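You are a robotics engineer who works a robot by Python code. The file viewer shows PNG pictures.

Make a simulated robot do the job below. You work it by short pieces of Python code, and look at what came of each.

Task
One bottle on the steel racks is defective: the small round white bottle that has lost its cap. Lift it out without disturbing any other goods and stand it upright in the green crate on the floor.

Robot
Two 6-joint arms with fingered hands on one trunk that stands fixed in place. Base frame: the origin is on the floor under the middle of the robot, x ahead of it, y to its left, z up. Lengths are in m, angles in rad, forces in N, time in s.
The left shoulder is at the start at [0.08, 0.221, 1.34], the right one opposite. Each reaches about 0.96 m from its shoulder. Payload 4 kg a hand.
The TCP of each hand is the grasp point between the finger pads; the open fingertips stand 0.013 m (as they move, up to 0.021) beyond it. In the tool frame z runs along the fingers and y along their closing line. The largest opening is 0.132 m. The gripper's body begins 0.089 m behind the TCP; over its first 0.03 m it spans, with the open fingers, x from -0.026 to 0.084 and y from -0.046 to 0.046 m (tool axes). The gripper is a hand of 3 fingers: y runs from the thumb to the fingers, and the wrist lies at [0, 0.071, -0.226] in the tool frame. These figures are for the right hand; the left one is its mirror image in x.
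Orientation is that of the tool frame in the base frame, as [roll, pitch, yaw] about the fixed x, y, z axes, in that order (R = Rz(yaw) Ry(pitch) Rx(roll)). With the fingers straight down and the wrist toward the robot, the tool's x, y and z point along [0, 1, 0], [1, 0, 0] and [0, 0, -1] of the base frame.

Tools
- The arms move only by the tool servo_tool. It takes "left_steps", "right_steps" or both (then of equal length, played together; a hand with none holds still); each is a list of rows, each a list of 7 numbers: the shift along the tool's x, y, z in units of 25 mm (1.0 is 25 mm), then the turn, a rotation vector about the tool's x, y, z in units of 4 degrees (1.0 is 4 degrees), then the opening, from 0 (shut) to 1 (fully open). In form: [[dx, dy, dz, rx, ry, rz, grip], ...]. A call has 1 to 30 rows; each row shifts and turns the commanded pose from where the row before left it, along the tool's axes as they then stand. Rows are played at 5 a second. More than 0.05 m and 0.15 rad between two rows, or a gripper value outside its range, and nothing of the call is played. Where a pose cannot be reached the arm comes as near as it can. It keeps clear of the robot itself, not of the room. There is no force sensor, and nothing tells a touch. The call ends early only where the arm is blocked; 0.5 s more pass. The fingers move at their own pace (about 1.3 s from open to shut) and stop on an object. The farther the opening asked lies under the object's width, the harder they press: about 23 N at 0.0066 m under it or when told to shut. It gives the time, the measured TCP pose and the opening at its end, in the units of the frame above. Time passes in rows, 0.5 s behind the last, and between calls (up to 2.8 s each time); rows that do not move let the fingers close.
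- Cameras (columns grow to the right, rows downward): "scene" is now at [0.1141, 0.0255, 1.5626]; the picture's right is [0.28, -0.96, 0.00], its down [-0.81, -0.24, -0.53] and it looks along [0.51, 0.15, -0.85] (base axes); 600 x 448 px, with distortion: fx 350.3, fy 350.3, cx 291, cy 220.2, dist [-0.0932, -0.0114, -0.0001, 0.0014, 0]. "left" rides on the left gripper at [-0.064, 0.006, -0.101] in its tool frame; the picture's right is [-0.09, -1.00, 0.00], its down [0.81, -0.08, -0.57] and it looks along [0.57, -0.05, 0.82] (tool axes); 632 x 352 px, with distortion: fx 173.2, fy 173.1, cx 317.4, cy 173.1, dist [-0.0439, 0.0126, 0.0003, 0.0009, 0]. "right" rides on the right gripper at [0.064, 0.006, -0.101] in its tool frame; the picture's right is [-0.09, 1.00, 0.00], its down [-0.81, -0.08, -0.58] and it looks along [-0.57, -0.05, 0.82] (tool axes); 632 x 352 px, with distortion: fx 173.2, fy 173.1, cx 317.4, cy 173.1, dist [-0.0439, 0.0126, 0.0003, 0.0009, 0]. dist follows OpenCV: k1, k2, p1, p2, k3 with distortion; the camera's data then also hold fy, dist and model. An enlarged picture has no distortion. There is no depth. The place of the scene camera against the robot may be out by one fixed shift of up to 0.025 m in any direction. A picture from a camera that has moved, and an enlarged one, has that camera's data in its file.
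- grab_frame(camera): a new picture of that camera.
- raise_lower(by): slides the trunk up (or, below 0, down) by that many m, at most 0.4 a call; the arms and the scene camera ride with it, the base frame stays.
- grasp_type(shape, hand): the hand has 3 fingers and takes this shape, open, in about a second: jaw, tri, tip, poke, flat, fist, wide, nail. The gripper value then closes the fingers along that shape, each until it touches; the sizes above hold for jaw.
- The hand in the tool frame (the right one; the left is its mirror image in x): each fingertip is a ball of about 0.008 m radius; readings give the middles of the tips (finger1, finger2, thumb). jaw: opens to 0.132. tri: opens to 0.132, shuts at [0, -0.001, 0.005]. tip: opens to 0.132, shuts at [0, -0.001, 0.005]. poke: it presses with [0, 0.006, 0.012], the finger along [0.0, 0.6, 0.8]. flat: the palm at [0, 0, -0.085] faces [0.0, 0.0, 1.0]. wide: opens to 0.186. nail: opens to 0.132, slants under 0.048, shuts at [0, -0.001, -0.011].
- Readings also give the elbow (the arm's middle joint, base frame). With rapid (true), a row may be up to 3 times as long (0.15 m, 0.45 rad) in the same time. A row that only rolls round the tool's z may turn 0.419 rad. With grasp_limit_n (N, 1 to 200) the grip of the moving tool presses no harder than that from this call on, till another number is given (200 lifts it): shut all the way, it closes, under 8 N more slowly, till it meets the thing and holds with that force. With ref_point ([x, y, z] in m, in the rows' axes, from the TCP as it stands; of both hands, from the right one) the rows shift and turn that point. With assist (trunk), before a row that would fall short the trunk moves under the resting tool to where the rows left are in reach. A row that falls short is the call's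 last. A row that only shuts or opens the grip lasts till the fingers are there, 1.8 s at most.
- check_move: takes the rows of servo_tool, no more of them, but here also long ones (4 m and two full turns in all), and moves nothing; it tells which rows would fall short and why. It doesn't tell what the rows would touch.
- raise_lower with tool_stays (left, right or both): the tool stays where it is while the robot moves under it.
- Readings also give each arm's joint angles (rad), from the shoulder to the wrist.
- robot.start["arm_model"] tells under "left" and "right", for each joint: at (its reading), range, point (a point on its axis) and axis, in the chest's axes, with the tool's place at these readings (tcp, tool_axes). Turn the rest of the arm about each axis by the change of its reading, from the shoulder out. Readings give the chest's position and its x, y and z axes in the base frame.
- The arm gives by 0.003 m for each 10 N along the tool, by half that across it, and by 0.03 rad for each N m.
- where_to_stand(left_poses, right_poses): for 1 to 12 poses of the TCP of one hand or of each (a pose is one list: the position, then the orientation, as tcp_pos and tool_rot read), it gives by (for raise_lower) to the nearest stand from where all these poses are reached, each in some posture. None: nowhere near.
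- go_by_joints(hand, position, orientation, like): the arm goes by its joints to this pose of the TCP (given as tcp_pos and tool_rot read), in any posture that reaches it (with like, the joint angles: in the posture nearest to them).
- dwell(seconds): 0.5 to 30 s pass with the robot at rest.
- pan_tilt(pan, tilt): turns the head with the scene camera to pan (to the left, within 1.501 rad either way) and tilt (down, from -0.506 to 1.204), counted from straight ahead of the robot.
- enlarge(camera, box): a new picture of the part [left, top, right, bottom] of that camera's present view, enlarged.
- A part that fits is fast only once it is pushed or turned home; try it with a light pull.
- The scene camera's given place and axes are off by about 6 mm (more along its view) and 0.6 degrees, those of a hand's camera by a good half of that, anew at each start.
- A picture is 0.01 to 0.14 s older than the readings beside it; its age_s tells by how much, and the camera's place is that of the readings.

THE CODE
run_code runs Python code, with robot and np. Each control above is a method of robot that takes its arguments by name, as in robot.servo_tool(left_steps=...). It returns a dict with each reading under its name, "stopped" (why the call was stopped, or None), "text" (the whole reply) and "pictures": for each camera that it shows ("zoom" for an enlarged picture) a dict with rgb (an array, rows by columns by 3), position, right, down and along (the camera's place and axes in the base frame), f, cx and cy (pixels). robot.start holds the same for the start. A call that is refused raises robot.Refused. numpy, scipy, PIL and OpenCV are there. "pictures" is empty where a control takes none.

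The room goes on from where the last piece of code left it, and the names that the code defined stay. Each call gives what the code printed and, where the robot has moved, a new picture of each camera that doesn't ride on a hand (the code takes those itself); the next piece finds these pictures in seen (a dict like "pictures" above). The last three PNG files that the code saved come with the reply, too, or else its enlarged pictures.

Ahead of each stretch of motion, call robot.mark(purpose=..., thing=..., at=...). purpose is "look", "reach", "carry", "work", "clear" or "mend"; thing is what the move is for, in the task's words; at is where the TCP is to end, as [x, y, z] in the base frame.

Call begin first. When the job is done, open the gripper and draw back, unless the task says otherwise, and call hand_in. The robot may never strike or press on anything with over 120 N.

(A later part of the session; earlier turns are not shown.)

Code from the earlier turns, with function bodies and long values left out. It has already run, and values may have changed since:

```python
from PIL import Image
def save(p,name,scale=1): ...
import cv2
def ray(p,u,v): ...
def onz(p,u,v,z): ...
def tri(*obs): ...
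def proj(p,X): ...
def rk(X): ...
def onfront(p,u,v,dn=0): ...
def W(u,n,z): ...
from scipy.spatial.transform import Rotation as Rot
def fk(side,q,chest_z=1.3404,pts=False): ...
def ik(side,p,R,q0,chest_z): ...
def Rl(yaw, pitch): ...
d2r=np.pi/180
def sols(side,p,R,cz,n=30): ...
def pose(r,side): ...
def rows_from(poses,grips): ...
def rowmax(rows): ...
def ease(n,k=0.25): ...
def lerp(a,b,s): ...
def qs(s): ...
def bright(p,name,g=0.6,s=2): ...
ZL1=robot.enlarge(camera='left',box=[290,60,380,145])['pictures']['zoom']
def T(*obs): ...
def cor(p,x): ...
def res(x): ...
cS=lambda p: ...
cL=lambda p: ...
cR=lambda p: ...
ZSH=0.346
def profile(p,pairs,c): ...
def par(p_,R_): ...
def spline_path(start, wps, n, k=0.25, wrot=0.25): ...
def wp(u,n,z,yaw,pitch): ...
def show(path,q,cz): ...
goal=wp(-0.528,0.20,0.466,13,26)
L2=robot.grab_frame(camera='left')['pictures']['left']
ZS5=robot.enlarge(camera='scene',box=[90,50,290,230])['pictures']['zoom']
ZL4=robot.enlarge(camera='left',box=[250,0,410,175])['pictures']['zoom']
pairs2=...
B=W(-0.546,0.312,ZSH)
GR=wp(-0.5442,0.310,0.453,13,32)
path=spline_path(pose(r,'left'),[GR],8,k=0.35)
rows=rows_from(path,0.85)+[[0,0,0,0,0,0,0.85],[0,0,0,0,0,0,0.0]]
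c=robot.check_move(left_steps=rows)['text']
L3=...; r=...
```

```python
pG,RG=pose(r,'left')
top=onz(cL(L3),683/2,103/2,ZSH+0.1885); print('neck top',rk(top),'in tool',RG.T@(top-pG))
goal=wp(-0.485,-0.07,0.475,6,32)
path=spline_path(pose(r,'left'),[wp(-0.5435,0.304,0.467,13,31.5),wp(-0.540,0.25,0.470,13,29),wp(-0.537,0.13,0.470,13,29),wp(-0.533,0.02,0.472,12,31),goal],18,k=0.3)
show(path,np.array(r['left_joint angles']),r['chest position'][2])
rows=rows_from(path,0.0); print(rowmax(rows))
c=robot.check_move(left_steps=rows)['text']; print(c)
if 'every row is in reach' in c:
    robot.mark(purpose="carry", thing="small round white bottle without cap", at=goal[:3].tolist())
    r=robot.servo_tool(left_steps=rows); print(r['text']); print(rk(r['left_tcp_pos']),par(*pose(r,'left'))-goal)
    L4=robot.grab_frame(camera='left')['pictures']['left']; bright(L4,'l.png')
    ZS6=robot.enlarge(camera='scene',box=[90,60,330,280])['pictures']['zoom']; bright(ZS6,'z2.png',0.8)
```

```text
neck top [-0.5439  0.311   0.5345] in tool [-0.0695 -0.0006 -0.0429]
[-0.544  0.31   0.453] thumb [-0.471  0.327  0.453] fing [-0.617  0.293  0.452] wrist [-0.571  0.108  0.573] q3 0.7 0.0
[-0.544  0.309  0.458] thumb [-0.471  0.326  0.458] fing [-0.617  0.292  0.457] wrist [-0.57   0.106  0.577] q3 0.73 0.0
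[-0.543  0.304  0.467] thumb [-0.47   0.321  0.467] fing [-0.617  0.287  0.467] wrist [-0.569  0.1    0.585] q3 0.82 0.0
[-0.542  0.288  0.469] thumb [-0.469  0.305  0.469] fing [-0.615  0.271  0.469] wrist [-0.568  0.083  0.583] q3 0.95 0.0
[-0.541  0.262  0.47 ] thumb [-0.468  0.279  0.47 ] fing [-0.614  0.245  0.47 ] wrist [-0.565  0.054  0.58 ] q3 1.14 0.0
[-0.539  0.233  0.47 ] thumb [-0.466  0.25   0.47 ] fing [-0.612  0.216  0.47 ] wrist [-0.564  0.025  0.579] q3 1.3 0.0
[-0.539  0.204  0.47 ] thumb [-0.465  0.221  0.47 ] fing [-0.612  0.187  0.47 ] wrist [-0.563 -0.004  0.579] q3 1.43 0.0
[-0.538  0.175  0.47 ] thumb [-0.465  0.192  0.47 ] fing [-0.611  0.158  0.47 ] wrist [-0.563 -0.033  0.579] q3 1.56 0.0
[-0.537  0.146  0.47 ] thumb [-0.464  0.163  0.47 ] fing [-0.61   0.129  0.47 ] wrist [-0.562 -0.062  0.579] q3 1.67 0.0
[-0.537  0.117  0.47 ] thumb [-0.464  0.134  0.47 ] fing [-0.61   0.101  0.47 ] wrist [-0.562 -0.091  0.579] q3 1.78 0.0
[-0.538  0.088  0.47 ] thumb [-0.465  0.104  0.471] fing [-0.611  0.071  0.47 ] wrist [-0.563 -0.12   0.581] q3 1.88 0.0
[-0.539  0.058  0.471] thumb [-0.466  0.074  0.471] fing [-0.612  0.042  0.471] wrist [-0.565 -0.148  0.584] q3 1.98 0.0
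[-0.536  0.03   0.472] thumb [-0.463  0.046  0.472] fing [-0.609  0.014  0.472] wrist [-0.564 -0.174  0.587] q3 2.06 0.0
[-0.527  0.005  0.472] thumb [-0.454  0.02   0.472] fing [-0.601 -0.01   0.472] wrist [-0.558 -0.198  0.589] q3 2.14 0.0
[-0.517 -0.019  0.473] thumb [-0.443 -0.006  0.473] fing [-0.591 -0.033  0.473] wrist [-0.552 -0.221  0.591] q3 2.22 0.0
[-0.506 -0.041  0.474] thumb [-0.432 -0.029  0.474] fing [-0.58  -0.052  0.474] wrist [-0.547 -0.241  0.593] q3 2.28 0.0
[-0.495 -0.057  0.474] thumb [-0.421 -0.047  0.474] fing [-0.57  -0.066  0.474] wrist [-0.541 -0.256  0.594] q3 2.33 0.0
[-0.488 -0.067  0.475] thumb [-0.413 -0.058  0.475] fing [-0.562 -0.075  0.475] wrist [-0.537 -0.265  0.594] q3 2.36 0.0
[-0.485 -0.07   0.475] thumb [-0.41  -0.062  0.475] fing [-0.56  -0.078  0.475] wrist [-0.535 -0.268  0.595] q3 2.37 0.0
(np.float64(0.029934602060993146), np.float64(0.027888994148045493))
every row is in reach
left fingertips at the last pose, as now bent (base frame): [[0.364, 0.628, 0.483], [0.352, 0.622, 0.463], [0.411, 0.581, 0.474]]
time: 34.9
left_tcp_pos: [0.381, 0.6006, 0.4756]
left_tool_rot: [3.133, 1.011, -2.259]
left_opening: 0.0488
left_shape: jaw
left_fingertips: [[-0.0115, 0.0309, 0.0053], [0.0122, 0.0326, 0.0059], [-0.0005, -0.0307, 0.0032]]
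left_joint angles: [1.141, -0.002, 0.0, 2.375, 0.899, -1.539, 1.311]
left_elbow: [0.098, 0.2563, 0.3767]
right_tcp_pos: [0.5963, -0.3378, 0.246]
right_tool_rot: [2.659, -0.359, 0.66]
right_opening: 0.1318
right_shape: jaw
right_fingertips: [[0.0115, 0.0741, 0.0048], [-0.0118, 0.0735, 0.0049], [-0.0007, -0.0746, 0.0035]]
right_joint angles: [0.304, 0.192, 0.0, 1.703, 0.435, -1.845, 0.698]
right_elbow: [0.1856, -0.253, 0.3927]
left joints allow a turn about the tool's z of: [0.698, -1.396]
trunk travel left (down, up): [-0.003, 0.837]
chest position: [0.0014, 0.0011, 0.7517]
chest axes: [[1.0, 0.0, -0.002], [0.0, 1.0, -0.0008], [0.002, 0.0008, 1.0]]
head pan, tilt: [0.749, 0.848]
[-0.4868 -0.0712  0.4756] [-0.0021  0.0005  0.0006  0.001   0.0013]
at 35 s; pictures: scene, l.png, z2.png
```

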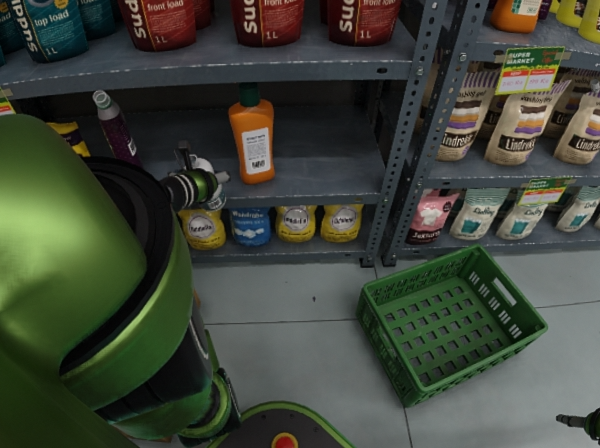

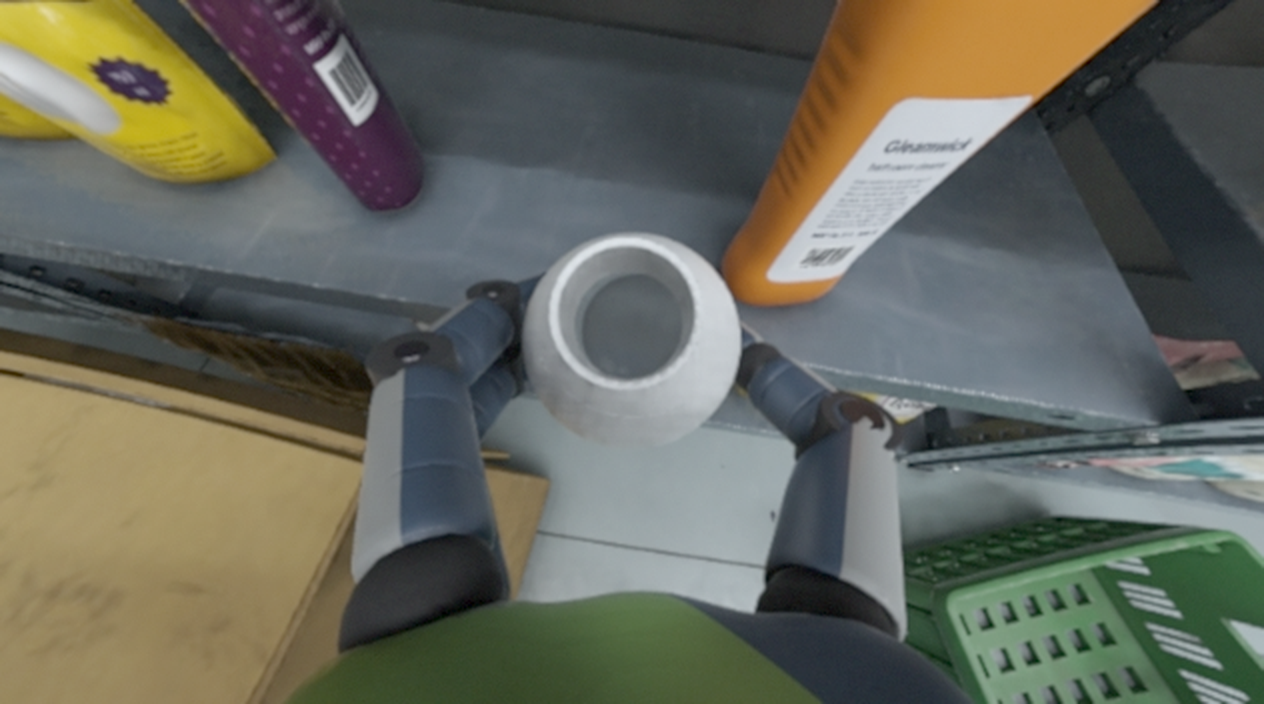

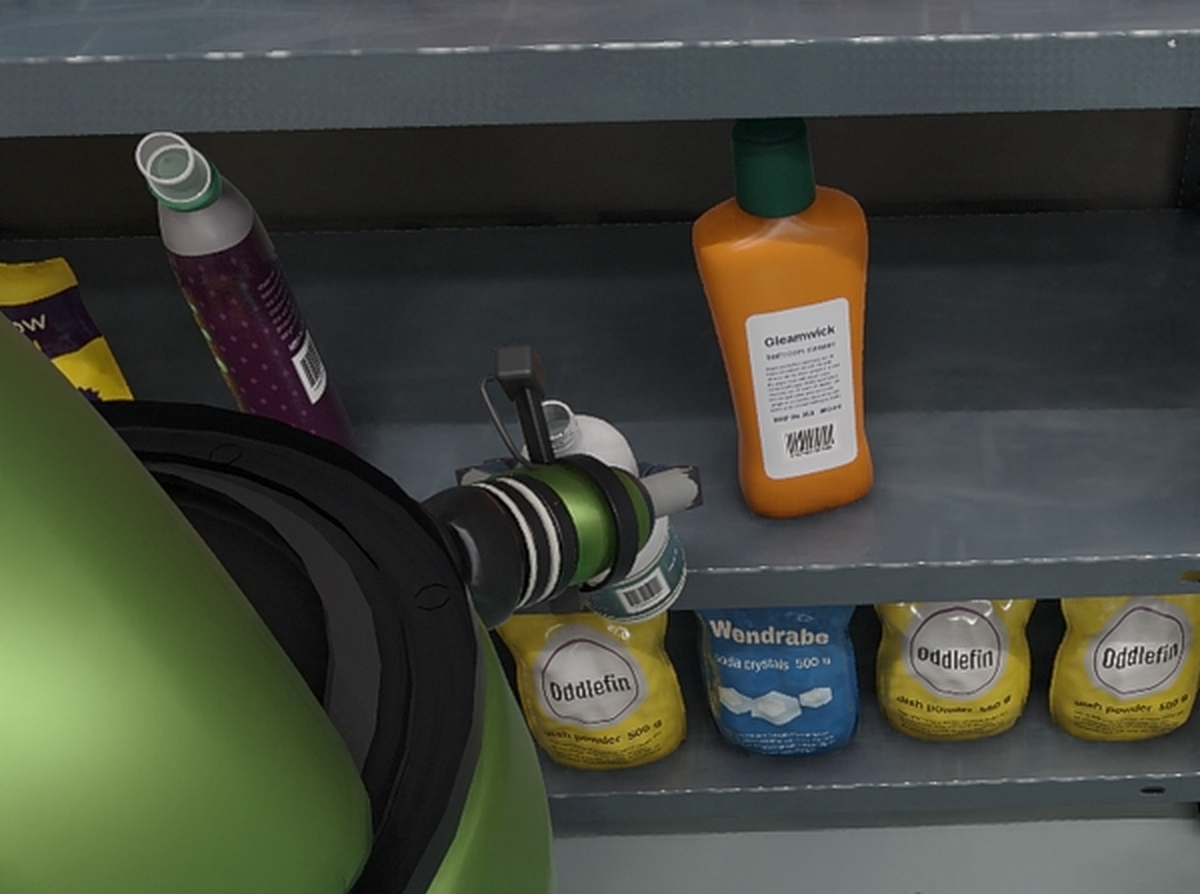

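```python
ZL5=robot.enlarge(camera='left',box=[230,100,410,240])['pictures']['zoom']; bright(ZL5,'z1.png',1.0)
ZS7=robot.enlarge(camera='scene',box=[160,130,250,215])['pictures']['zoom']; bright(ZS7,'z2.png',0.8)
pN,RN=pose(r,'left')
def ball(p,a,b,dia):
    o,d1=ray(p,a[0]/2,a[1]/2);_,d2=ray(p,b[0]/2,b[1]/2); d=d1+d2;d/=np.linalg.norm(d)
    return o+d*dia/2/np.sin(np.arccos(d1@d2)/2)
for nm,p_,(pp,RR),nk,bg in [('before',cL(L3),(pG,RG),((609,96),(757,110)),((536,272),(761,290))),('now',cL(L4),(pN,RN),((548,308),(705,318)),((523,333),(742,346)))]:
    a=ball(p_,*nk,0.0235); b=ball(p_,*bg,0.063)
    print(nm,'neck',RR.T@(a-pp),'bulge',RR.T@(b-pp),np.linalg.norm(a-b),rk(a),rk(b))
```

```text
before neck [-0.0696 -0.0008 -0.0398] bulge [-0.0265 -0.0007 -0.0132] 0.0507308940371139 [-0.5443  0.3136  0.533 ] [-0.5441  0.3133  0.4822]
now neck [-0.0405  0.0048 -0.06  ] bulge [-0.0089  0.0017 -0.0199] 0.05109885883433783 [-0.4883 -0.1008  0.5418] [-0.4871 -0.0834  0.4937]
at 35 s; pictures: z1.png, z2.png
```

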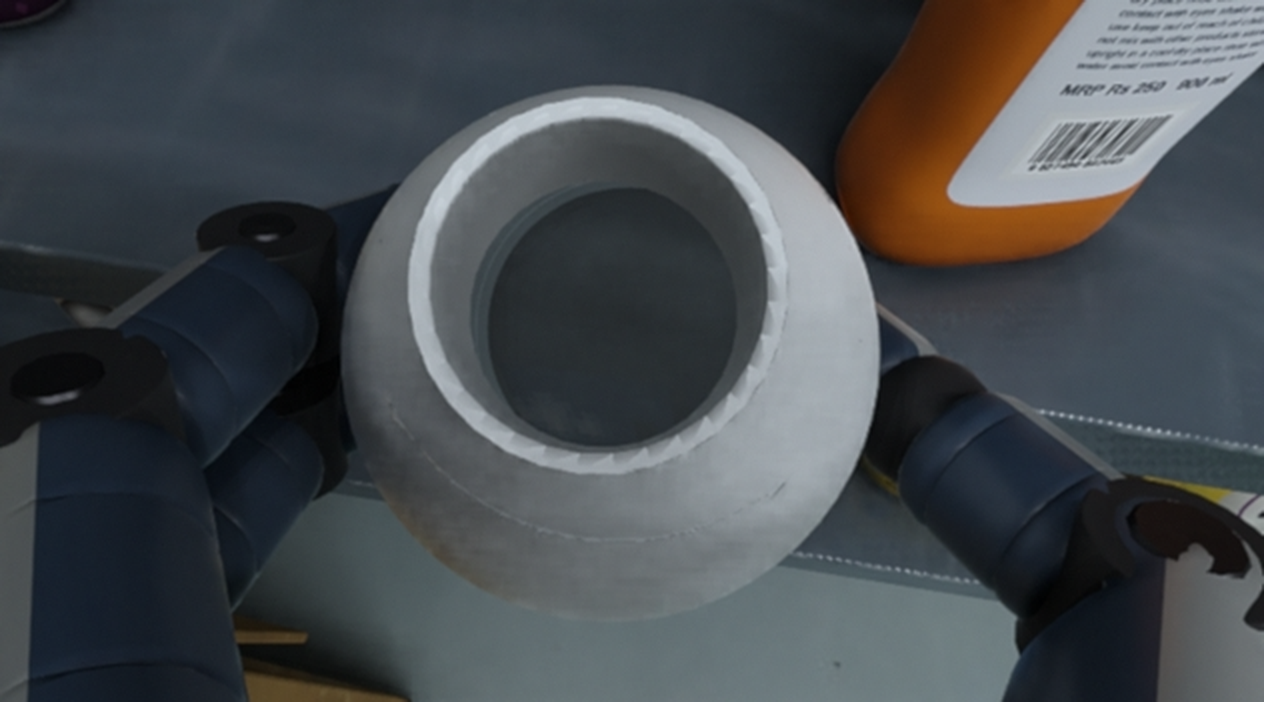

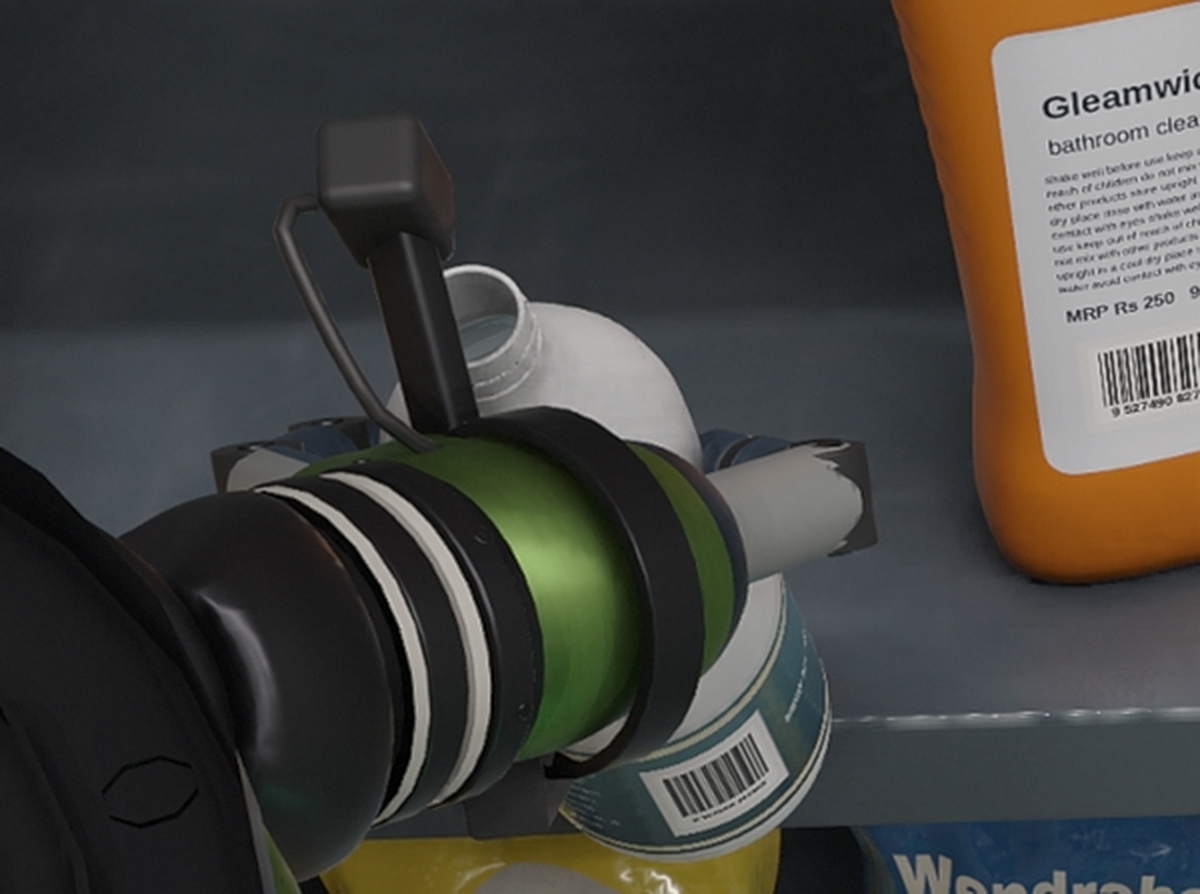

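```python
a=ball(cL(ZL5),(408,280),(787,298),0.0235); b=ball(cL(ZL5),(341,352),(880,368),0.063)
print('neck',RN.T@(a-pN),'bulge',RN.T@(b-pN),np.linalg.norm(a-b))
L5=robot.grab_frame(camera='left')['pictures']['left']
def ring(p):
    g=cv2.cvtColor(np.asarray(p['rgb']),cv2.COLOR_RGB2GRAY).astype(np.float32); return g[110:230,255:378]
print('shift',cv2.phaseCorrelate(ring(L4),ring(L5)))
print('neck tri',RN.T@(tri((cL(ZL5),597/2,285/2),(cS(ZS7),474/2,318/2))[0]-pN))
ax=(a-b)/np.linalg.norm(a-b); base=a-0.1885*ax; print('base',rk(base),'proj',proj(cS(ZS7),[a,b,base,base+0.07*ax])*2)
im=cv2.resize(ZS7['rgb'],None,fx=2,fy=2,interpolation=cv2.INTER_CUBIC)
PROF=[(0.003,.033),(0.012,.036),(0.07,.036),(0.105,.0285),(0.139,.0315),(0.1885,.01175)]
def draw(im,p,base,ax):
    e1=np.cross(ax,[1,0,0]);e1/=np.linalg.norm(e1);e2=np.cross(ax,e1)
    for h,rr in PROF:
        t=np.linspace(0,2*np.pi,60); pts=proj(p,base+h*ax+rr*(np.outer(np.cos(t),e1)+np.outer(np.sin(t),e2)))*2
        cv2.polylines(im,[pts.astype(np.int32)],True,(255,0,0),1)
draw(im,cS(ZS7),base,ax); Image.fromarray(im).save('z1.png')
ZS8=robot.enlarge(camera='scene',box=[400,290,490,370])['pictures']['zoom']; bright(ZS8,'z2.png',0.7)
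ZL6=robot.enlarge(camera='left',box=[450,250,632,352])['pictures']['zoom']; bright(ZL6,'z3.png',0.9)
```

```text
neck [-0.0396  0.0048 -0.0591] bulge [-0.0075  0.0019 -0.0201] 0.05056654019402446
shift ((0.5030929698126201, -0.0006036800038131673), 0.9580235168457031)
neck tri [-0.0425  0.0051 -0.0638]
base [-0.4843 -0.0402  0.362 ] proj [[482.4158 329.818 ]
 [550.5438 462.4278]
 [699.2899 751.9592]
 [629.667  616.4396]]
at 35 s; pictures: z1.png, z2.png, z3.png
```

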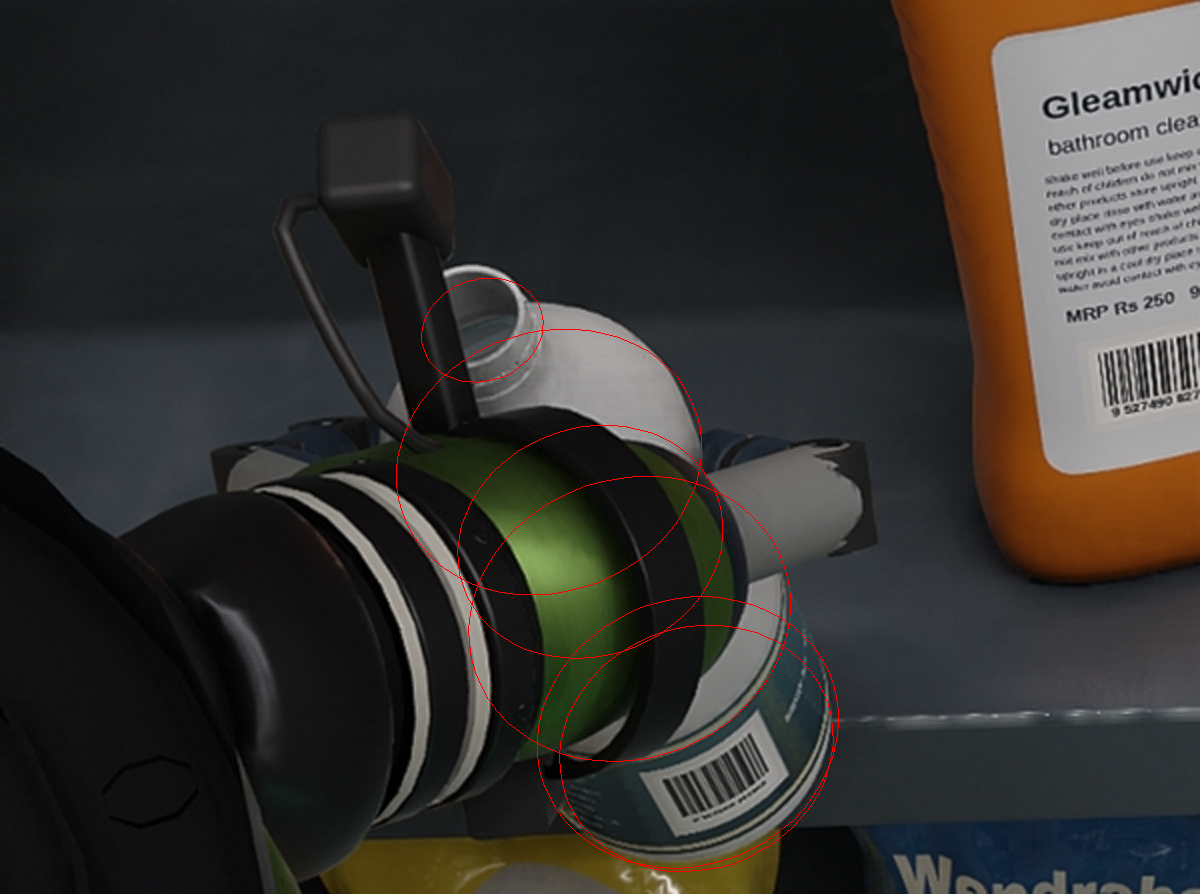

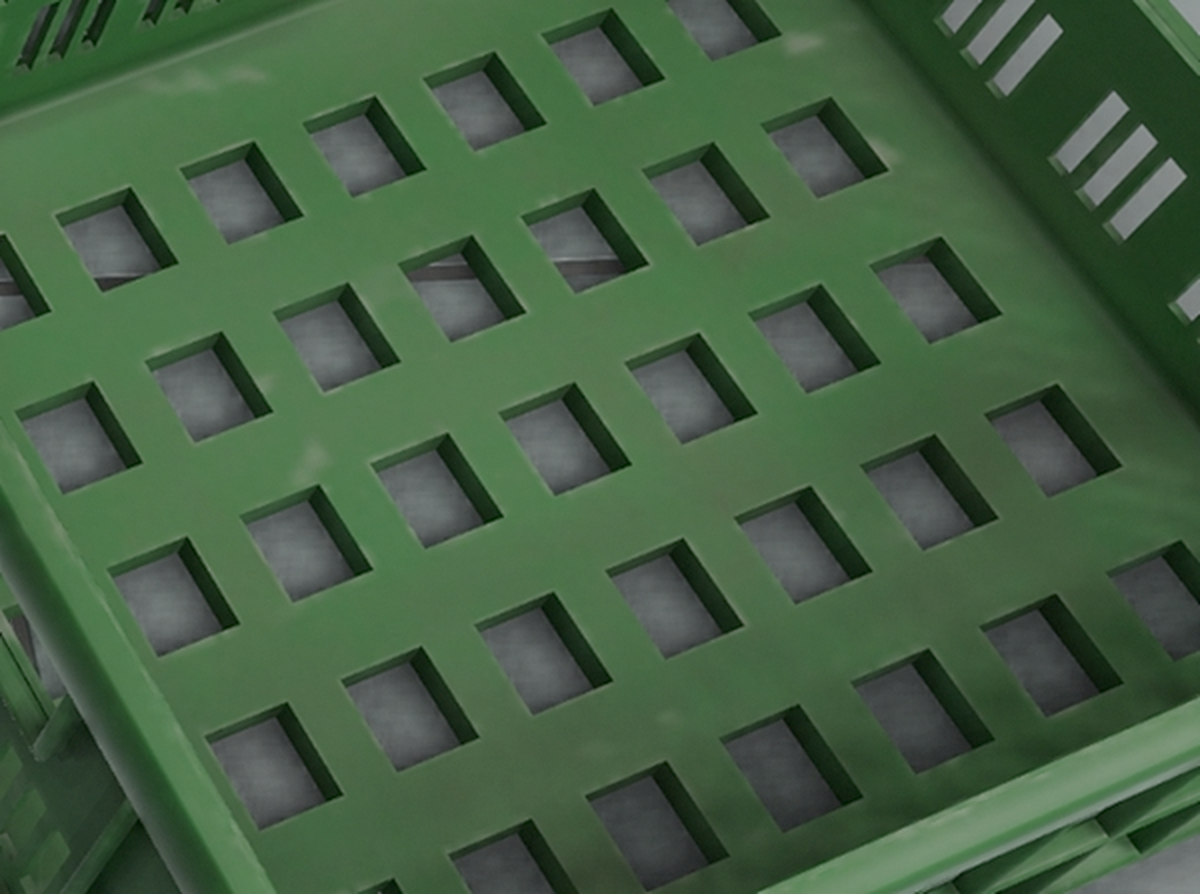

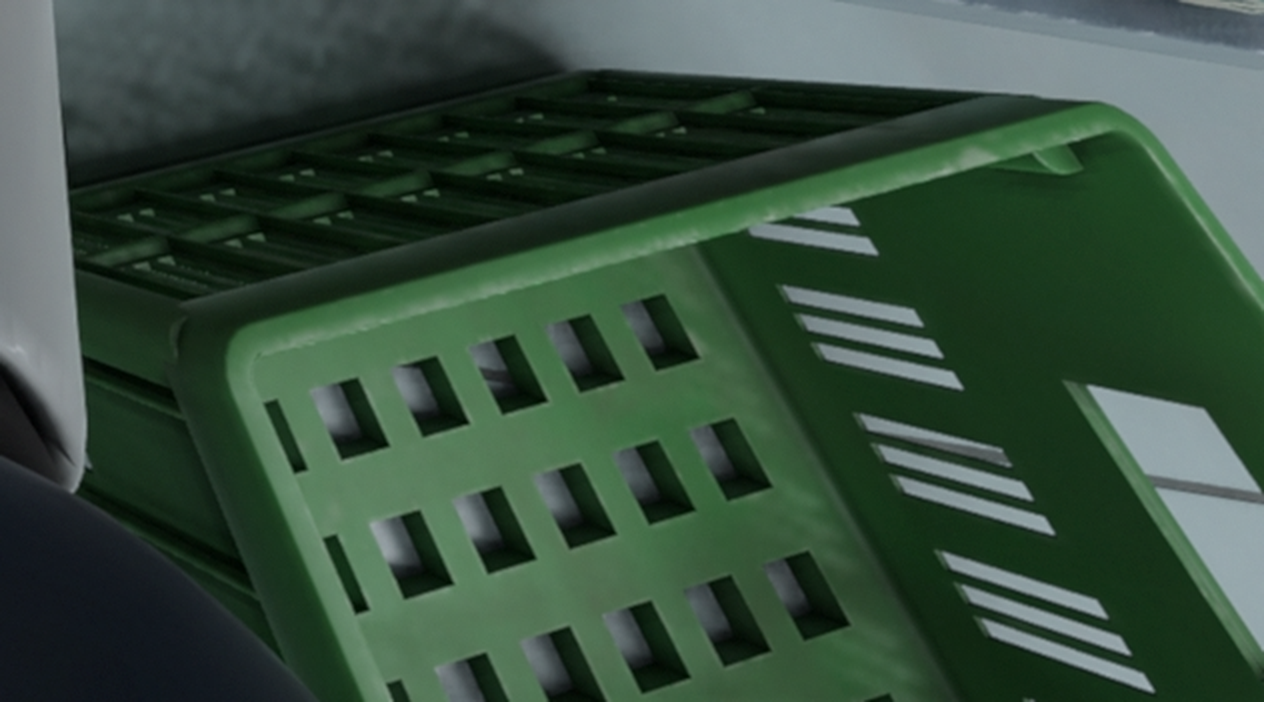

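```python
for top_,bot_ in [((574,383),(564,405)),((820,285),(807,306)),((683,539),(671,558))]:
    pb=onz(cS(ZS8),bot_[0]/2,bot_[1]/2,0.0); o,d=ray(cS(ZS8),top_[0]/2,top_[1]/2); t=((pb-o)[:2]@d[:2])/(d[:2]@d[:2]); print('floor thickness',o+t*d)
print('hole tri',tri((cS(ZS8),941/2,237/2),(cL(ZL6),734/2,418/2)),tri((cS(ZS8),831/2,98/2),(cL(ZL6),664/2,294/2)))
axT=RN.T@ax; baseT=RN.T@(base-pN)+0.003*axT; print(axT,baseT)
def upright(R_,axT):
    v=R_@axT; w=np.cross(v,[0,0,1]); s_=np.linalg.norm(w); return Rot.from_rotvec(w/s_*np.arcsin(s_)).as_matrix()@R_
CEN=np.array([0.680,0.036,0.0])
YAWC=-0.25
Rc=upright(Rl(YAWC,51*d2r),axT); pc=CEN+[0,0,0.055]-Rc@baseT; print(pc,par(pc,Rc))
gp=par(pc,Rc)
path=spline_path(pose(r,'left'),[np.r_[W(-0.33,-0.135,0.465),0.60,44*d2r],np.r_[0.60,0.20,0.42,0.05,50*d2r],np.r_[0.668,0.06,0.33,-0.2,51*d2r],gp],30,k=0.2)
Efin=Rot.from_matrix(path[-1][1].T@Rc).as_rotvec()
path=[(p_,R_@Rot.from_rotvec(Efin*min(1,i/15)).as_matrix()) for i,(p_,R_) in enumerate(path)]
q=np.array(r['left_joint angles'])
for p_,R_ in path:
    q,e=ik('left',p_,R_,q,0.7517);P=fk('left',q,0.7517,True)[2]; bb=p_+R_@baseT
    print('base',bb.round(3),'n',rk(bb)[1].round(3),'tilt',round(np.degrees(np.arccos((R_@axT)[2])),1),'wrist',P[5].round(3),'elbow',P[3].round(3),q.round(2),round(e,4))
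rows=rows_from(path,0.0); print(rowmax(rows)); print(robot.check_move(left_steps=rows)['text'])
q,e=ik('left',pc-[0,0,0.05],Rc,q,0.7517);print(q,e)
```

```text
floor thickness [0.7182 0.0266 0.0125]
floor thickness [ 0.7945 -0.0115  0.0122]
floor thickness [ 0.6972 -0.0165  0.0117]
hole tri (array([ 0.838 , -0.0315,  0.0043]), [0.0007806694031475947, 0.000780669403147661]) (array([0.8596, 0.0117, 0.0044]), [0.0008487032302425151, 0.0008487032302424341])
[-0.6347  0.0585 -0.7705] [ 0.0781 -0.006   0.0838]
[0.6866 0.0336 0.1695] [ 0.6866  0.0336  0.1695 -0.1788  0.8797]
base [0.404 0.62  0.365] n -0.041 tilt 18.7 wrist [0.206 0.496 0.596] elbow [0.096 0.255 0.377] [ 1.14 -0.    0.    2.37  0.9  -1.54  1.31] 0.0
base [0.405 0.616 0.365] n -0.044 tilt 18.3 wrist [0.207 0.494 0.597] elbow [0.096 0.254 0.377] [ 1.14 -0.    0.    2.38  0.9  -1.55  1.31] 0.0
base [0.407 0.604 0.364] n -0.051 tilt 17.3 wrist [0.211 0.489 0.6  ] elbow [0.097 0.254 0.377] [ 1.12 -0.    0.    2.39  0.89 -1.58  1.33] 0.0
base [0.412 0.584 0.362] n -0.061 tilt 15.6 wrist [0.217 0.48  0.605] elbow [0.097 0.252 0.377] [ 1.09 -0.01  0.    2.41  0.89 -1.61  1.36] 0.0
base [0.418 0.558 0.36 ] n -0.075 tilt 13.6 wrist [0.226 0.468 0.611] elbow [0.098 0.251 0.377] [ 1.04 -0.01  0.    2.43  0.88 -1.65  1.39] 0.0
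base [0.425 0.529 0.358] n -0.09 tilt 11.4 wrist [0.237 0.455 0.616] elbow [0.1   0.249 0.377] [ 0.98 -0.01  0.    2.46  0.87 -1.69  1.43] 0.0
base [0.434 0.499 0.355] n -0.105 tilt 9.3 wrist [0.25  0.441 0.62 ] elbow [0.102 0.248 0.377] [ 0.91 -0.01  0.    2.48  0.86 -1.73  1.47] 0.0
base [0.444 0.47  0.353] n -0.119 tilt 7.6 wrist [0.264 0.426 0.623] elbow [0.104 0.247 0.377] [ 0.84 -0.01  0.    2.49  0.84 -1.75  1.5 ] 0.0
base [0.455 0.442 0.35 ] n -0.131 tilt 6.4 wrist [0.278 0.41  0.624] elbow [0.106 0.245 0.377] [ 0.77 -0.01  0.    2.49  0.83 -1.77  1.53] 0.0
base [0.467 0.414 0.347] n -0.142 tilt 5.4 wrist [0.293 0.395 0.625] elbow [0.109 0.243 0.377] [ 0.69 -0.    0.    2.49  0.81 -1.77  1.54] 0.0
base [0.481 0.388 0.344] n -0.151 tilt 4.5 wrist [0.31  0.38  0.624] elbow [0.113 0.243 0.377] [ 0.61  0.01  0.    2.47  0.8  -1.78  1.55] 0.0
base [0.496 0.361 0.34 ] n -0.159 tilt 3.7 wrist [0.329 0.365 0.623] elbow [0.12  0.244 0.378] [ 0.53  0.02  0.    2.45  0.78 -1.78  1.56] 0.0
base [0.512 0.336 0.336] n -0.167 tilt 3.0 wrist [0.349 0.351 0.621] elbow [0.129 0.244 0.379] [ 0.45  0.04  0.    2.42  0.77 -1.77  1.56] 0.0
base [0.527 0.31  0.332] n -0.173 tilt 2.3 wrist [0.37  0.336 0.619] elbow [0.139 0.244 0.381] [ 0.38  0.07  0.    2.38  0.76 -1.77  1.56] 0.0
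base [0.543 0.285 0.327] n -0.18 tilt 1.7 wrist [0.39  0.32  0.615] elbow [0.149 0.243 0.382] [ 0.31  0.09  0.    2.33  0.76 -1.76  1.55] 0.0
base [0.559 0.261 0.321] n -0.186 tilt 1.2 wrist [0.411 0.304 0.611] elbow [0.16  0.241 0.384] [ 0.25  0.12  0.    2.28  0.75 -1.75  1.54] 0.0
base [0.574 0.236 0.315] n -0.193 tilt 0.8 wrist [0.431 0.288 0.606] elbow [0.171 0.238 0.387] [ 0.19  0.15  0.    2.23  0.75 -1.74  1.52] 0.0
base [0.589 0.211 0.308] n -0.201 tilt 0.5 wrist [0.45 0.27 0.6 ] elbow [0.18  0.234 0.389] [ 0.13  0.17  0.    2.17  0.74 -1.71  1.51] 0.0
base [0.602 0.185 0.3  ] n -0.21 tilt 0.3 wrist [0.468 0.252 0.592] elbow [0.189 0.229 0.392] [ 0.08  0.19  0.    2.11  0.74 -1.69  1.49] 0.0
base [0.616 0.156 0.288] n -0.22 tilt 0.1 wrist [0.487 0.23  0.581] elbow [0.198 0.223 0.394] [ 0.02  0.22  0.    2.04  0.73 -1.66  1.46] 0.0
base [0.63  0.126 0.274] n -0.232 tilt 0.3 wrist [0.507 0.208 0.567] elbow [0.207 0.217 0.397] [-0.03  0.24  0.    1.95  0.73 -1.62  1.42] 0.0
base [0.642 0.099 0.256] n -0.242 tilt 0.4 wrist [0.524 0.187 0.55 ] elbow [0.215 0.21  0.401] [-0.08  0.27  0.    1.86  0.74 -1.58  1.37] 0.0
base [0.653 0.077 0.237] n -0.25 tilt 0.6 wrist [0.539 0.169 0.531] elbow [0.221 0.205 0.403] [-0.11  0.28  0.    1.77  0.74 -1.53  1.33] 0.0
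base [0.66  0.063 0.216] n -0.255 tilt 0.6 wrist [0.548 0.156 0.509] elbow [0.223 0.201 0.404] [-0.14  0.29  0.    1.7   0.73 -1.47  1.29] 0.0
base [0.666 0.054 0.191] n -0.257 tilt 0.6 wrist [0.553 0.148 0.485] elbow [0.223 0.199 0.404] [-0.15  0.29  0.    1.62  0.73 -1.4   1.25] 0.0
base [0.671 0.047 0.161] n -0.258 tilt 0.5 wrist [0.558 0.14  0.455] elbow [0.223 0.197 0.404] [-0.17  0.29  0.    1.54  0.74 -1.33  1.2 ] 0.0
base [0.675 0.041 0.129] n -0.259 tilt 0.4 wrist [0.562 0.135 0.423] elbow [0.223 0.195 0.404] [-0.18  0.29  0.    1.44  0.75 -1.25  1.14] 0.0
base [0.678 0.038 0.1  ] n -0.26 tilt 0.3 wrist [0.563 0.131 0.393] elbow [0.225 0.194 0.405] [-0.18  0.3   0.    1.34  0.77 -1.17  1.08] 0.0
base [0.679 0.036 0.076] n -0.26 tilt 0.1 wrist [0.563 0.129 0.369] elbow [0.227 0.193 0.406] [-0.19  0.31  0.    1.26  0.79 -1.11  1.03] 0.0
base [0.68  0.036 0.06 ] n -0.26 tilt 0.0 wrist [0.563 0.128 0.353] elbow [0.229 0.192 0.407] [-0.19  0.31  0.    1.21  0.81 -1.07  1.  ] 0.0
base [0.68  0.036 0.055] n -0.26 tilt 0.0 wrist [0.563 0.128 0.348] elbow [0.23  0.192 0.408] [-0.19  0.31  0.    1.19  0.82 -1.06  0.98] 0.0
(np.float64(0.03631835505870633), np.float64(0.06623334560808641))
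every row is in reach
left fingertips at the last pose, as now bent (base frame): [[0.708, 0.06, 0.176], [0.691, 0.067, 0.161], [0.683, 0.002, 0.167]]
[-0.1905  0.3597  0.      0.9725  0.9007 -0.9458  0.8284] 1.1109710420924655e-08
at 35 s; pictures: scene
```

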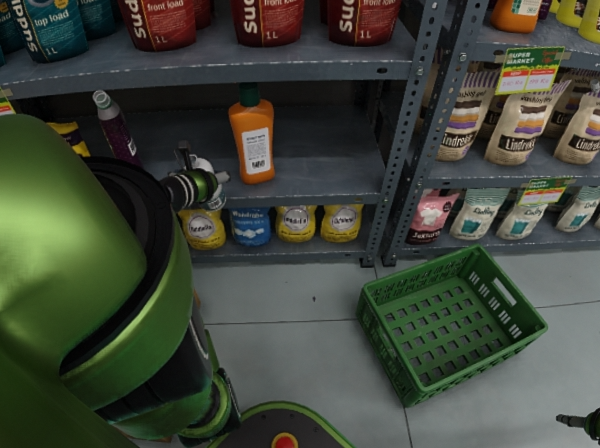

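```python
robot.mark(purpose="carry", thing="small round white bottle without cap, to the green crate", at=pc.tolist())
r=robot.servo_tool(left_steps=rows); print(r['text'])
pN,RN=pose(r,'left'); print(pN-pc,Rot.from_matrix(RN@Rc.T).as_rotvec())
ZL7=robot.enlarge(camera='left',box=[230,100,410,240])['pictures']['zoom']; bright(ZL7,'z1.png',1.0)
ZS9=robot.enlarge(camera='scene',box=[380,255,500,365])['pictures']['zoom']; bright(ZS9,'z2.png',0.8)
im=cv2.resize(ZS9['rgb'],None,fx=2,fy=2,interpolation=cv2.INTER_CUBIC); draw(im,cS(ZS9),pN+RN@baseT,RN@axT); Image.fromarray(im).save('z3.png')
```

```text
time: 41.3
left_tcp_pos: [0.6891, 0.033, 0.1702]
left_tool_rot: [3.068, 0.689, 2.847]
left_opening: 0.0486
left_shape: jaw
left_fingertips: [[-0.0125, 0.0295, 0.0052], [0.0122, 0.0326, 0.0059], [0.0001, -0.0317, 0.0028]]
left_joint angles: [-0.19, 0.316, 0.0, 1.199, 0.813, -1.063, 0.99]
left_elbow: [0.2268, 0.1938, 0.4083]
right_tcp_pos: [0.5978, -0.3366, 0.2459]
right_tool_rot: [2.662, -0.36, 0.66]
right_opening: 0.1318
right_shape: jaw
right_fingertips: [[0.0115, 0.0741, 0.0048], [-0.0118, 0.0735, 0.0049], [-0.0007, -0.0746, 0.0035]]
right_joint angles: [0.302, 0.192, 0.0, 1.705, 0.435, -1.847, 0.7]
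right_elbow: [0.1856, -0.253, 0.3927]
left joints allow a turn about the tool's z of: [4.712, -1.222]
trunk travel left (down, up): [-0.003, 0.837]
chest position: [0.0021, -0.0007, 0.7518]
chest axes: [[1.0, 0.0, -0.0031], [0.0, 1.0, 0.0005], [0.0031, -0.0005, 1.0]]
head pan, tilt: [0.749, 0.848]
[ 0.0025 -0.0006  0.0007] [-0.002  -0.0008  0.0019]
at 41 s; pictures: scene, z1.png, z2.png, z3.png
```

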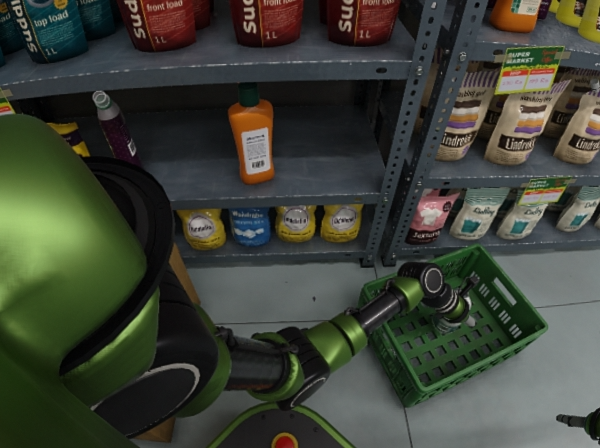

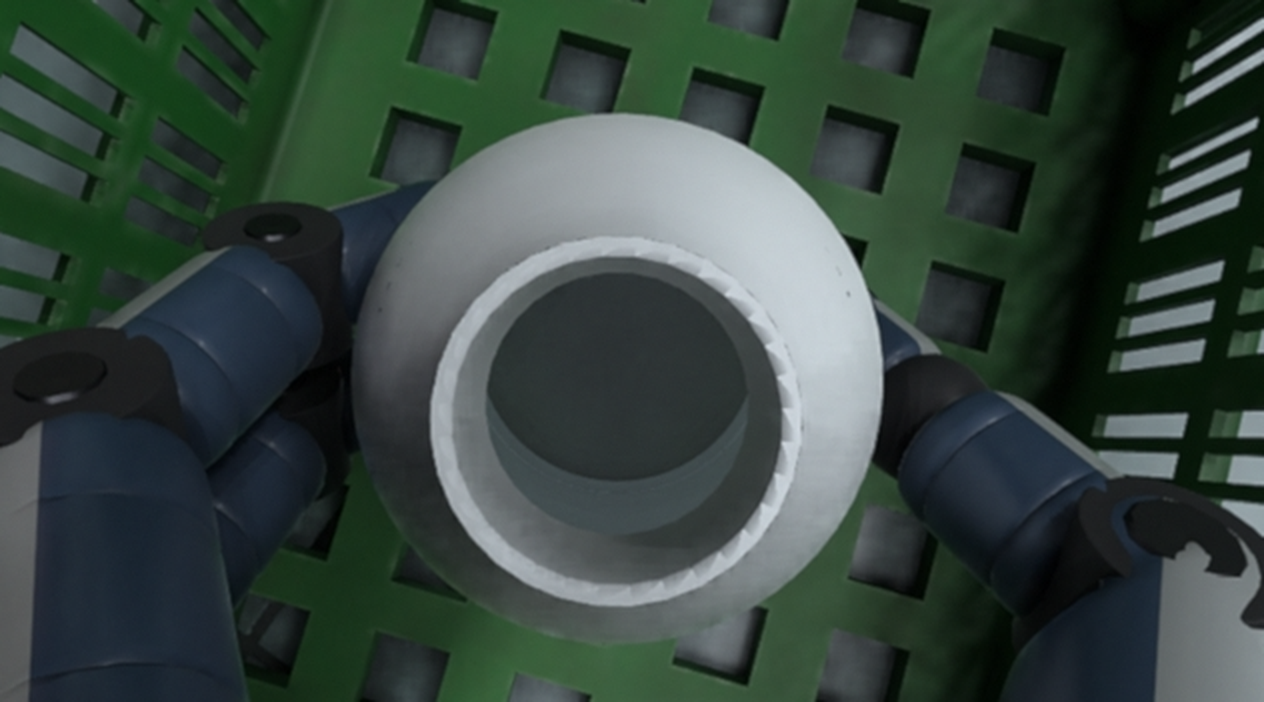

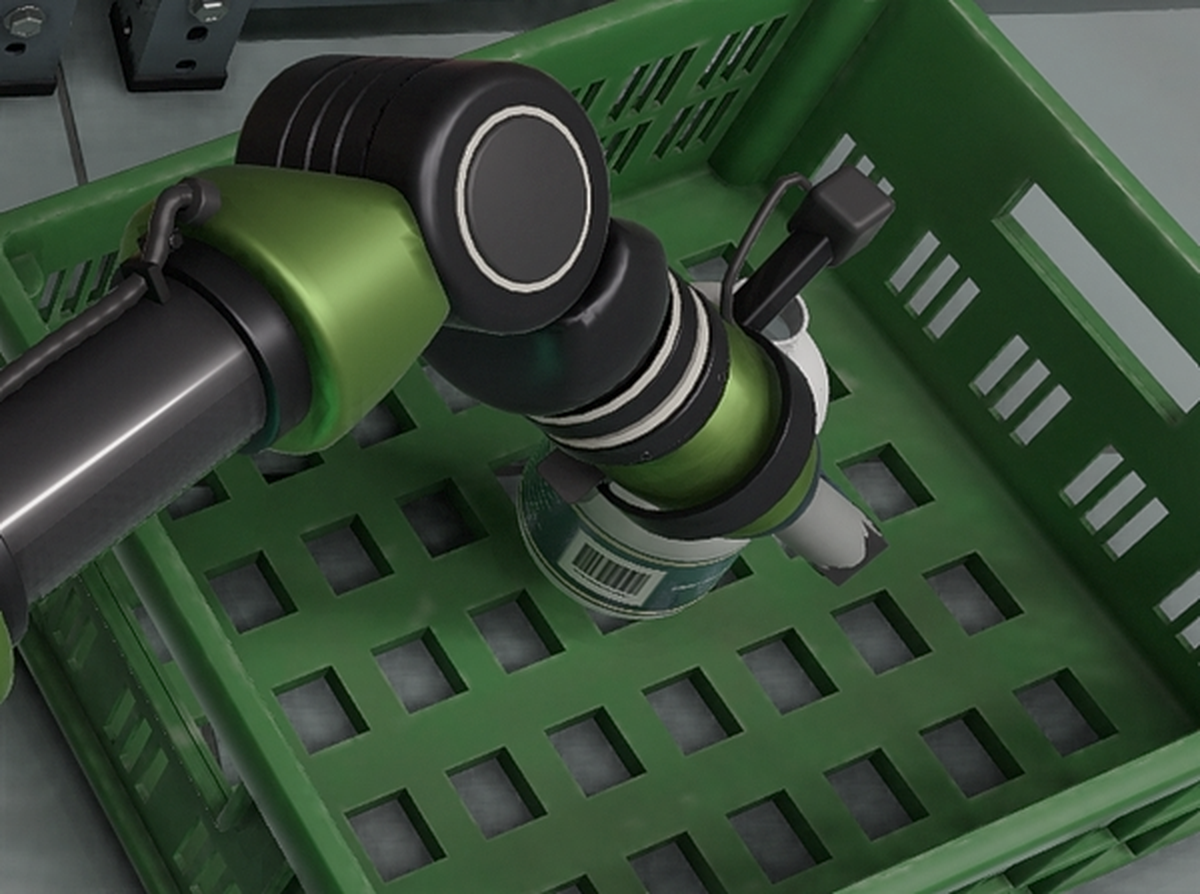

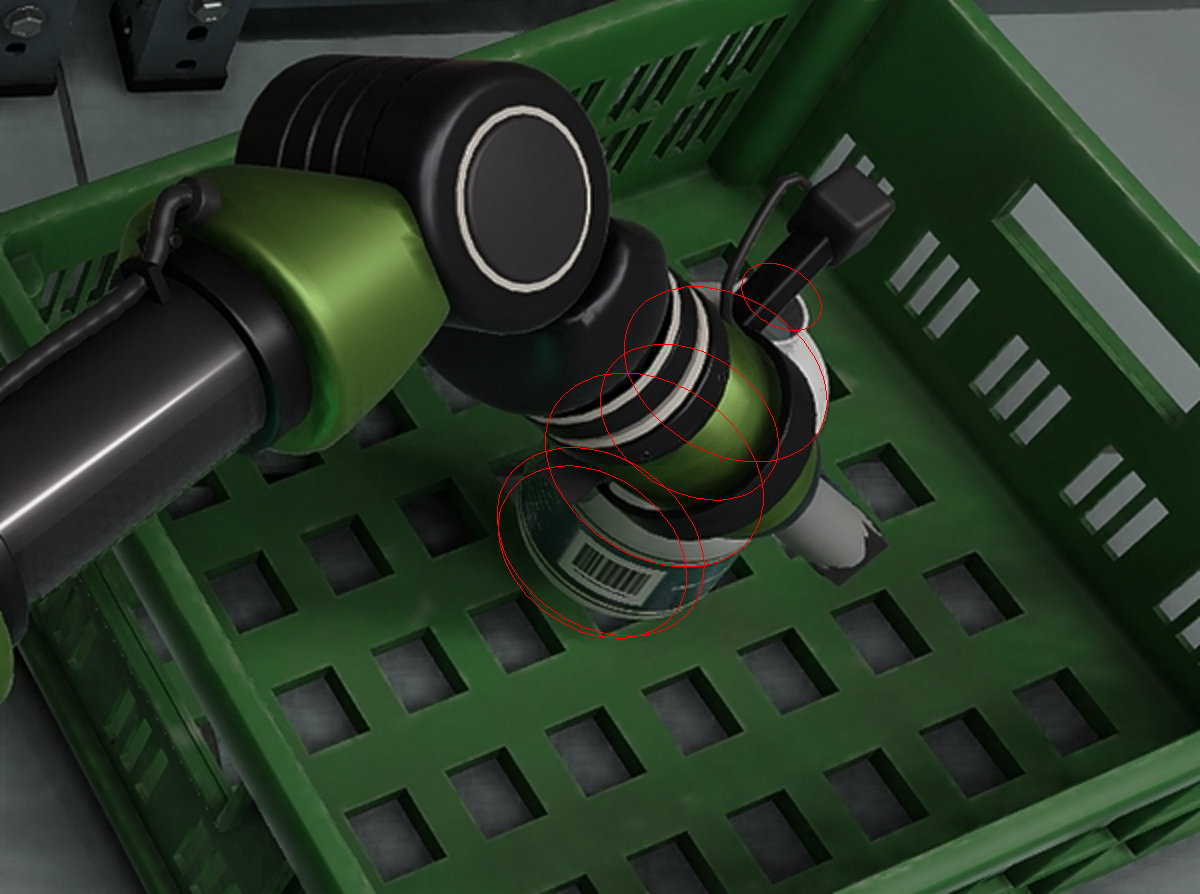

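```python
a=ball(cL(ZL7),(431,415),(802,428),0.0235); b=ball(cL(ZL7),(353,370),(884,385),0.063)
print('neck',RN.T@(a-pN),'bulge',RN.T@(b-pN),np.linalg.norm(a-b))
ax=(a-b)/np.linalg.norm(a-b); print('axis world',ax,np.degrees(np.arccos(ax[2])))
axT=RN.T@ax; base=a-0.1855*ax; baseT=RN.T@(base-pN); print(base,axT,baseT)
im=cv2.resize(ZS9['rgb'],None,fx=2,fy=2,interpolation=cv2.INTER_CUBIC); draw(im,cS(ZS9),base,ax); Image.fromarray(im).save('z3.png')
# crate floor height: hole corners from head camera and hand camera
print([onz(cL(ZL7),u/2,v/2,0.012) for u,v in [(1066,49),(1036,163),(931,17),(899,125),(1006,283)]])
print([onz(cS(ZS8),u/2,v/2,0.012) for u,v in [(1001,314),(1122,466),(888,171),(941,237),(880,364),(998,518),(1123,686)]])
```

```text
neck [-0.033   0.0039 -0.0623] bulge [-0.0057  0.0016 -0.0195] 0.05075538288875279
axis world [-0.1219  0.0206  0.9923] 7.1042138063346885
[0.6979 0.0327 0.0553] [-0.5362  0.0464 -0.8428] [ 0.0665 -0.0047  0.094 ]
[array([ 0.7769, -0.1367,  0.012 ]), array([ 0.7398, -0.1179,  0.012 ]), array([ 0.7963, -0.0936,  0.012 ]), array([ 0.761 , -0.0751,  0.012 ]), array([ 0.7014, -0.0992,  0.012 ])]
[array([ 0.8215, -0.0534,  0.012 ]), array([ 0.8001, -0.0966,  0.012 ]), array([ 0.843 , -0.0105,  0.012 ]), array([ 0.8331, -0.0308,  0.012 ]), array([ 0.7832, -0.0344,  0.012 ]), array([ 0.7619, -0.0774,  0.012 ]), array([ 0.7394, -0.1207,  0.012 ])]
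at 41 s; pictures: z3.png
```

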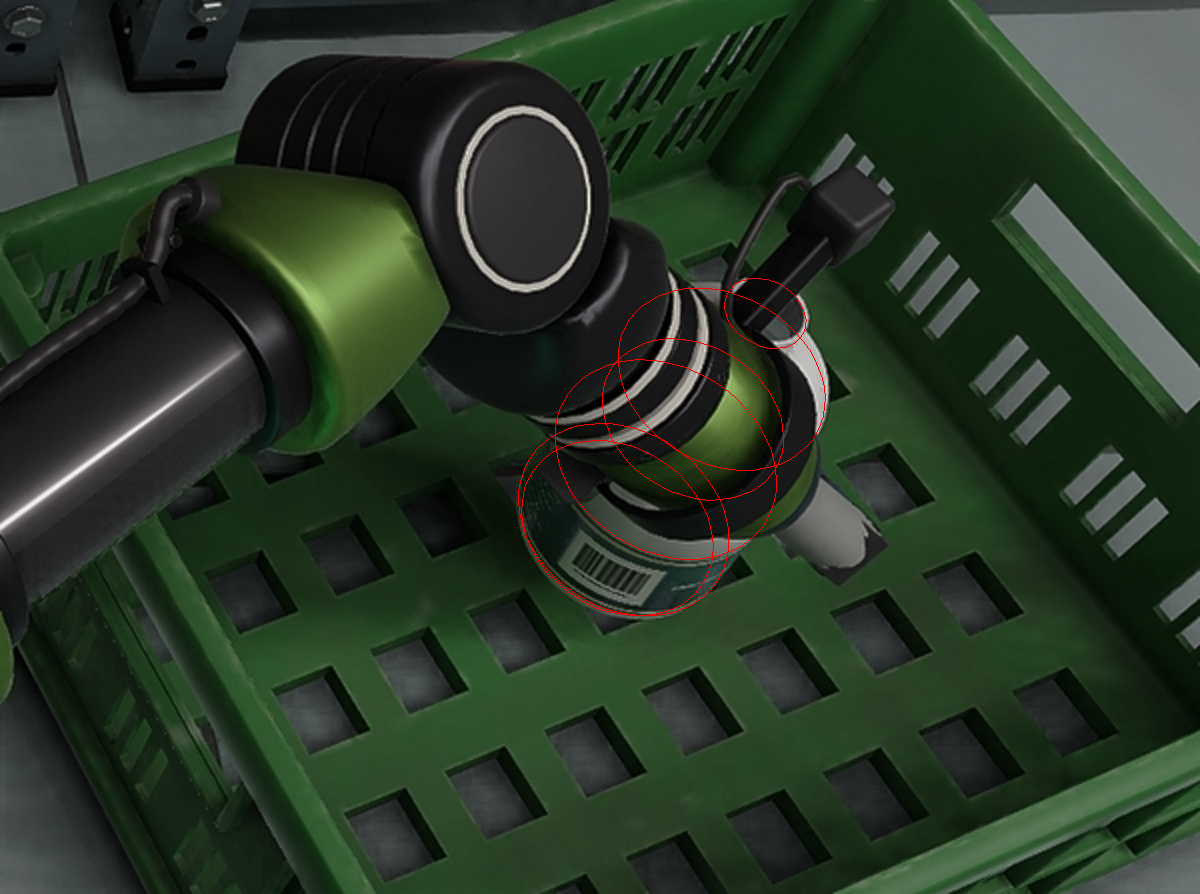

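```python
w=np.cross(ax,[0,0,1]); w=w/np.linalg.norm(w)*np.radians(8.2)
Rd=Rot.from_rotvec(w).as_matrix()@RN
bd=np.array([0.692,0.033,0.0115]); pd=bd-Rd@baseT; print(pd,par(pd,Rd))
path=[]
for s in np.r_[0,0.08,0.25,0.45,0.63,0.78,0.89,0.96,1.0]:
    R_=Rot.from_rotvec(w*min(1,s/0.85)).as_matrix()@RN; path.append((base+(bd-base)*s-R_@baseT,R_))
rows=rows_from(path,0.0); c=robot.check_move(left_steps=rows)['text']; print(c)
if 'every row is in reach' in c:
    robot.mark(purpose="carry", thing="small round white bottle without cap, to the green crate", at=pd.tolist())
    r=robot.servo_tool(left_steps=rows); print(r['text'])
    pN,RN=pose(r,'left'); print(pN-pd,Rot.from_matrix(RN@Rd.T).as_rotvec())
    ZL8=robot.enlarge(camera='left',box=[230,100,410,240])['pictures']['zoom']; bright(ZL8,'z1.png',1.0)
    ZS10=robot.enlarge(camera='scene',box=[380,255,500,365])['pictures']['zoom']
    im=cv2.resize(ZS10['rgb'],None,fx=2,fy=2,interpolation=cv2.INTER_CUBIC); draw(im,cS(ZS10),pN+RN@baseT,RN@axT); Image.fromarray(im).save('z3.png')
```

```text
[0.6995 0.0306 0.1265] [ 0.6995  0.0306  0.1265 -0.1818  1.0216]
every row is in reach
left fingertips at the last pose, as now bent (base frame): [[0.719, 0.056, 0.13], [0.7, 0.065, 0.118], [0.693, -0.001, 0.123]]
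time: 43.2
left_tcp_pos: [0.698, 0.0307, 0.1293]
left_tool_rot: [3.085, 0.551, 2.857]
left_opening: 0.0486
left_shape: jaw
left_fingertips: [[-0.0125, 0.0295, 0.0052], [0.0122, 0.0326, 0.0059], [0.0001, -0.0317, 0.0028]]
left_joint angles: [-0.194, 0.463, 0.0, 0.902, 0.82, -1.051, 0.981]
left_elbow: [0.2768, 0.1829, 0.4341]
right_tcp_pos: [0.5978, -0.3367, 0.2458]
right_tool_rot: [2.662, -0.36, 0.66]
right_opening: 0.1318
right_shape: jaw
right_fingertips: [[0.0115, 0.0741, 0.0048], [-0.0118, 0.0735, 0.0049], [-0.0007, -0.0746, 0.0035]]
right_joint angles: [0.304, 0.192, 0.0, 1.707, 0.435, -1.847, 0.7]
right_elbow: [0.1856, -0.253, 0.3927]
left joints allow a turn about the tool's z of: [4.538, -1.222]
trunk travel left (down, up): [-0.003, 0.837]
chest position: [0.0023, -0.0007, 0.7518]
chest axes: [[1.0, 0.0, -0.0033], [0.0, 1.0, 0.0005], [0.0033, -0.0005, 1.0]]
head pan, tilt: [0.749, 0.848]
[-0.0015  0.0001  0.0028] [ 0.0023 -0.0049 -0.0001]
at 43 s; pictures: scene, z1.png, z3.png
```

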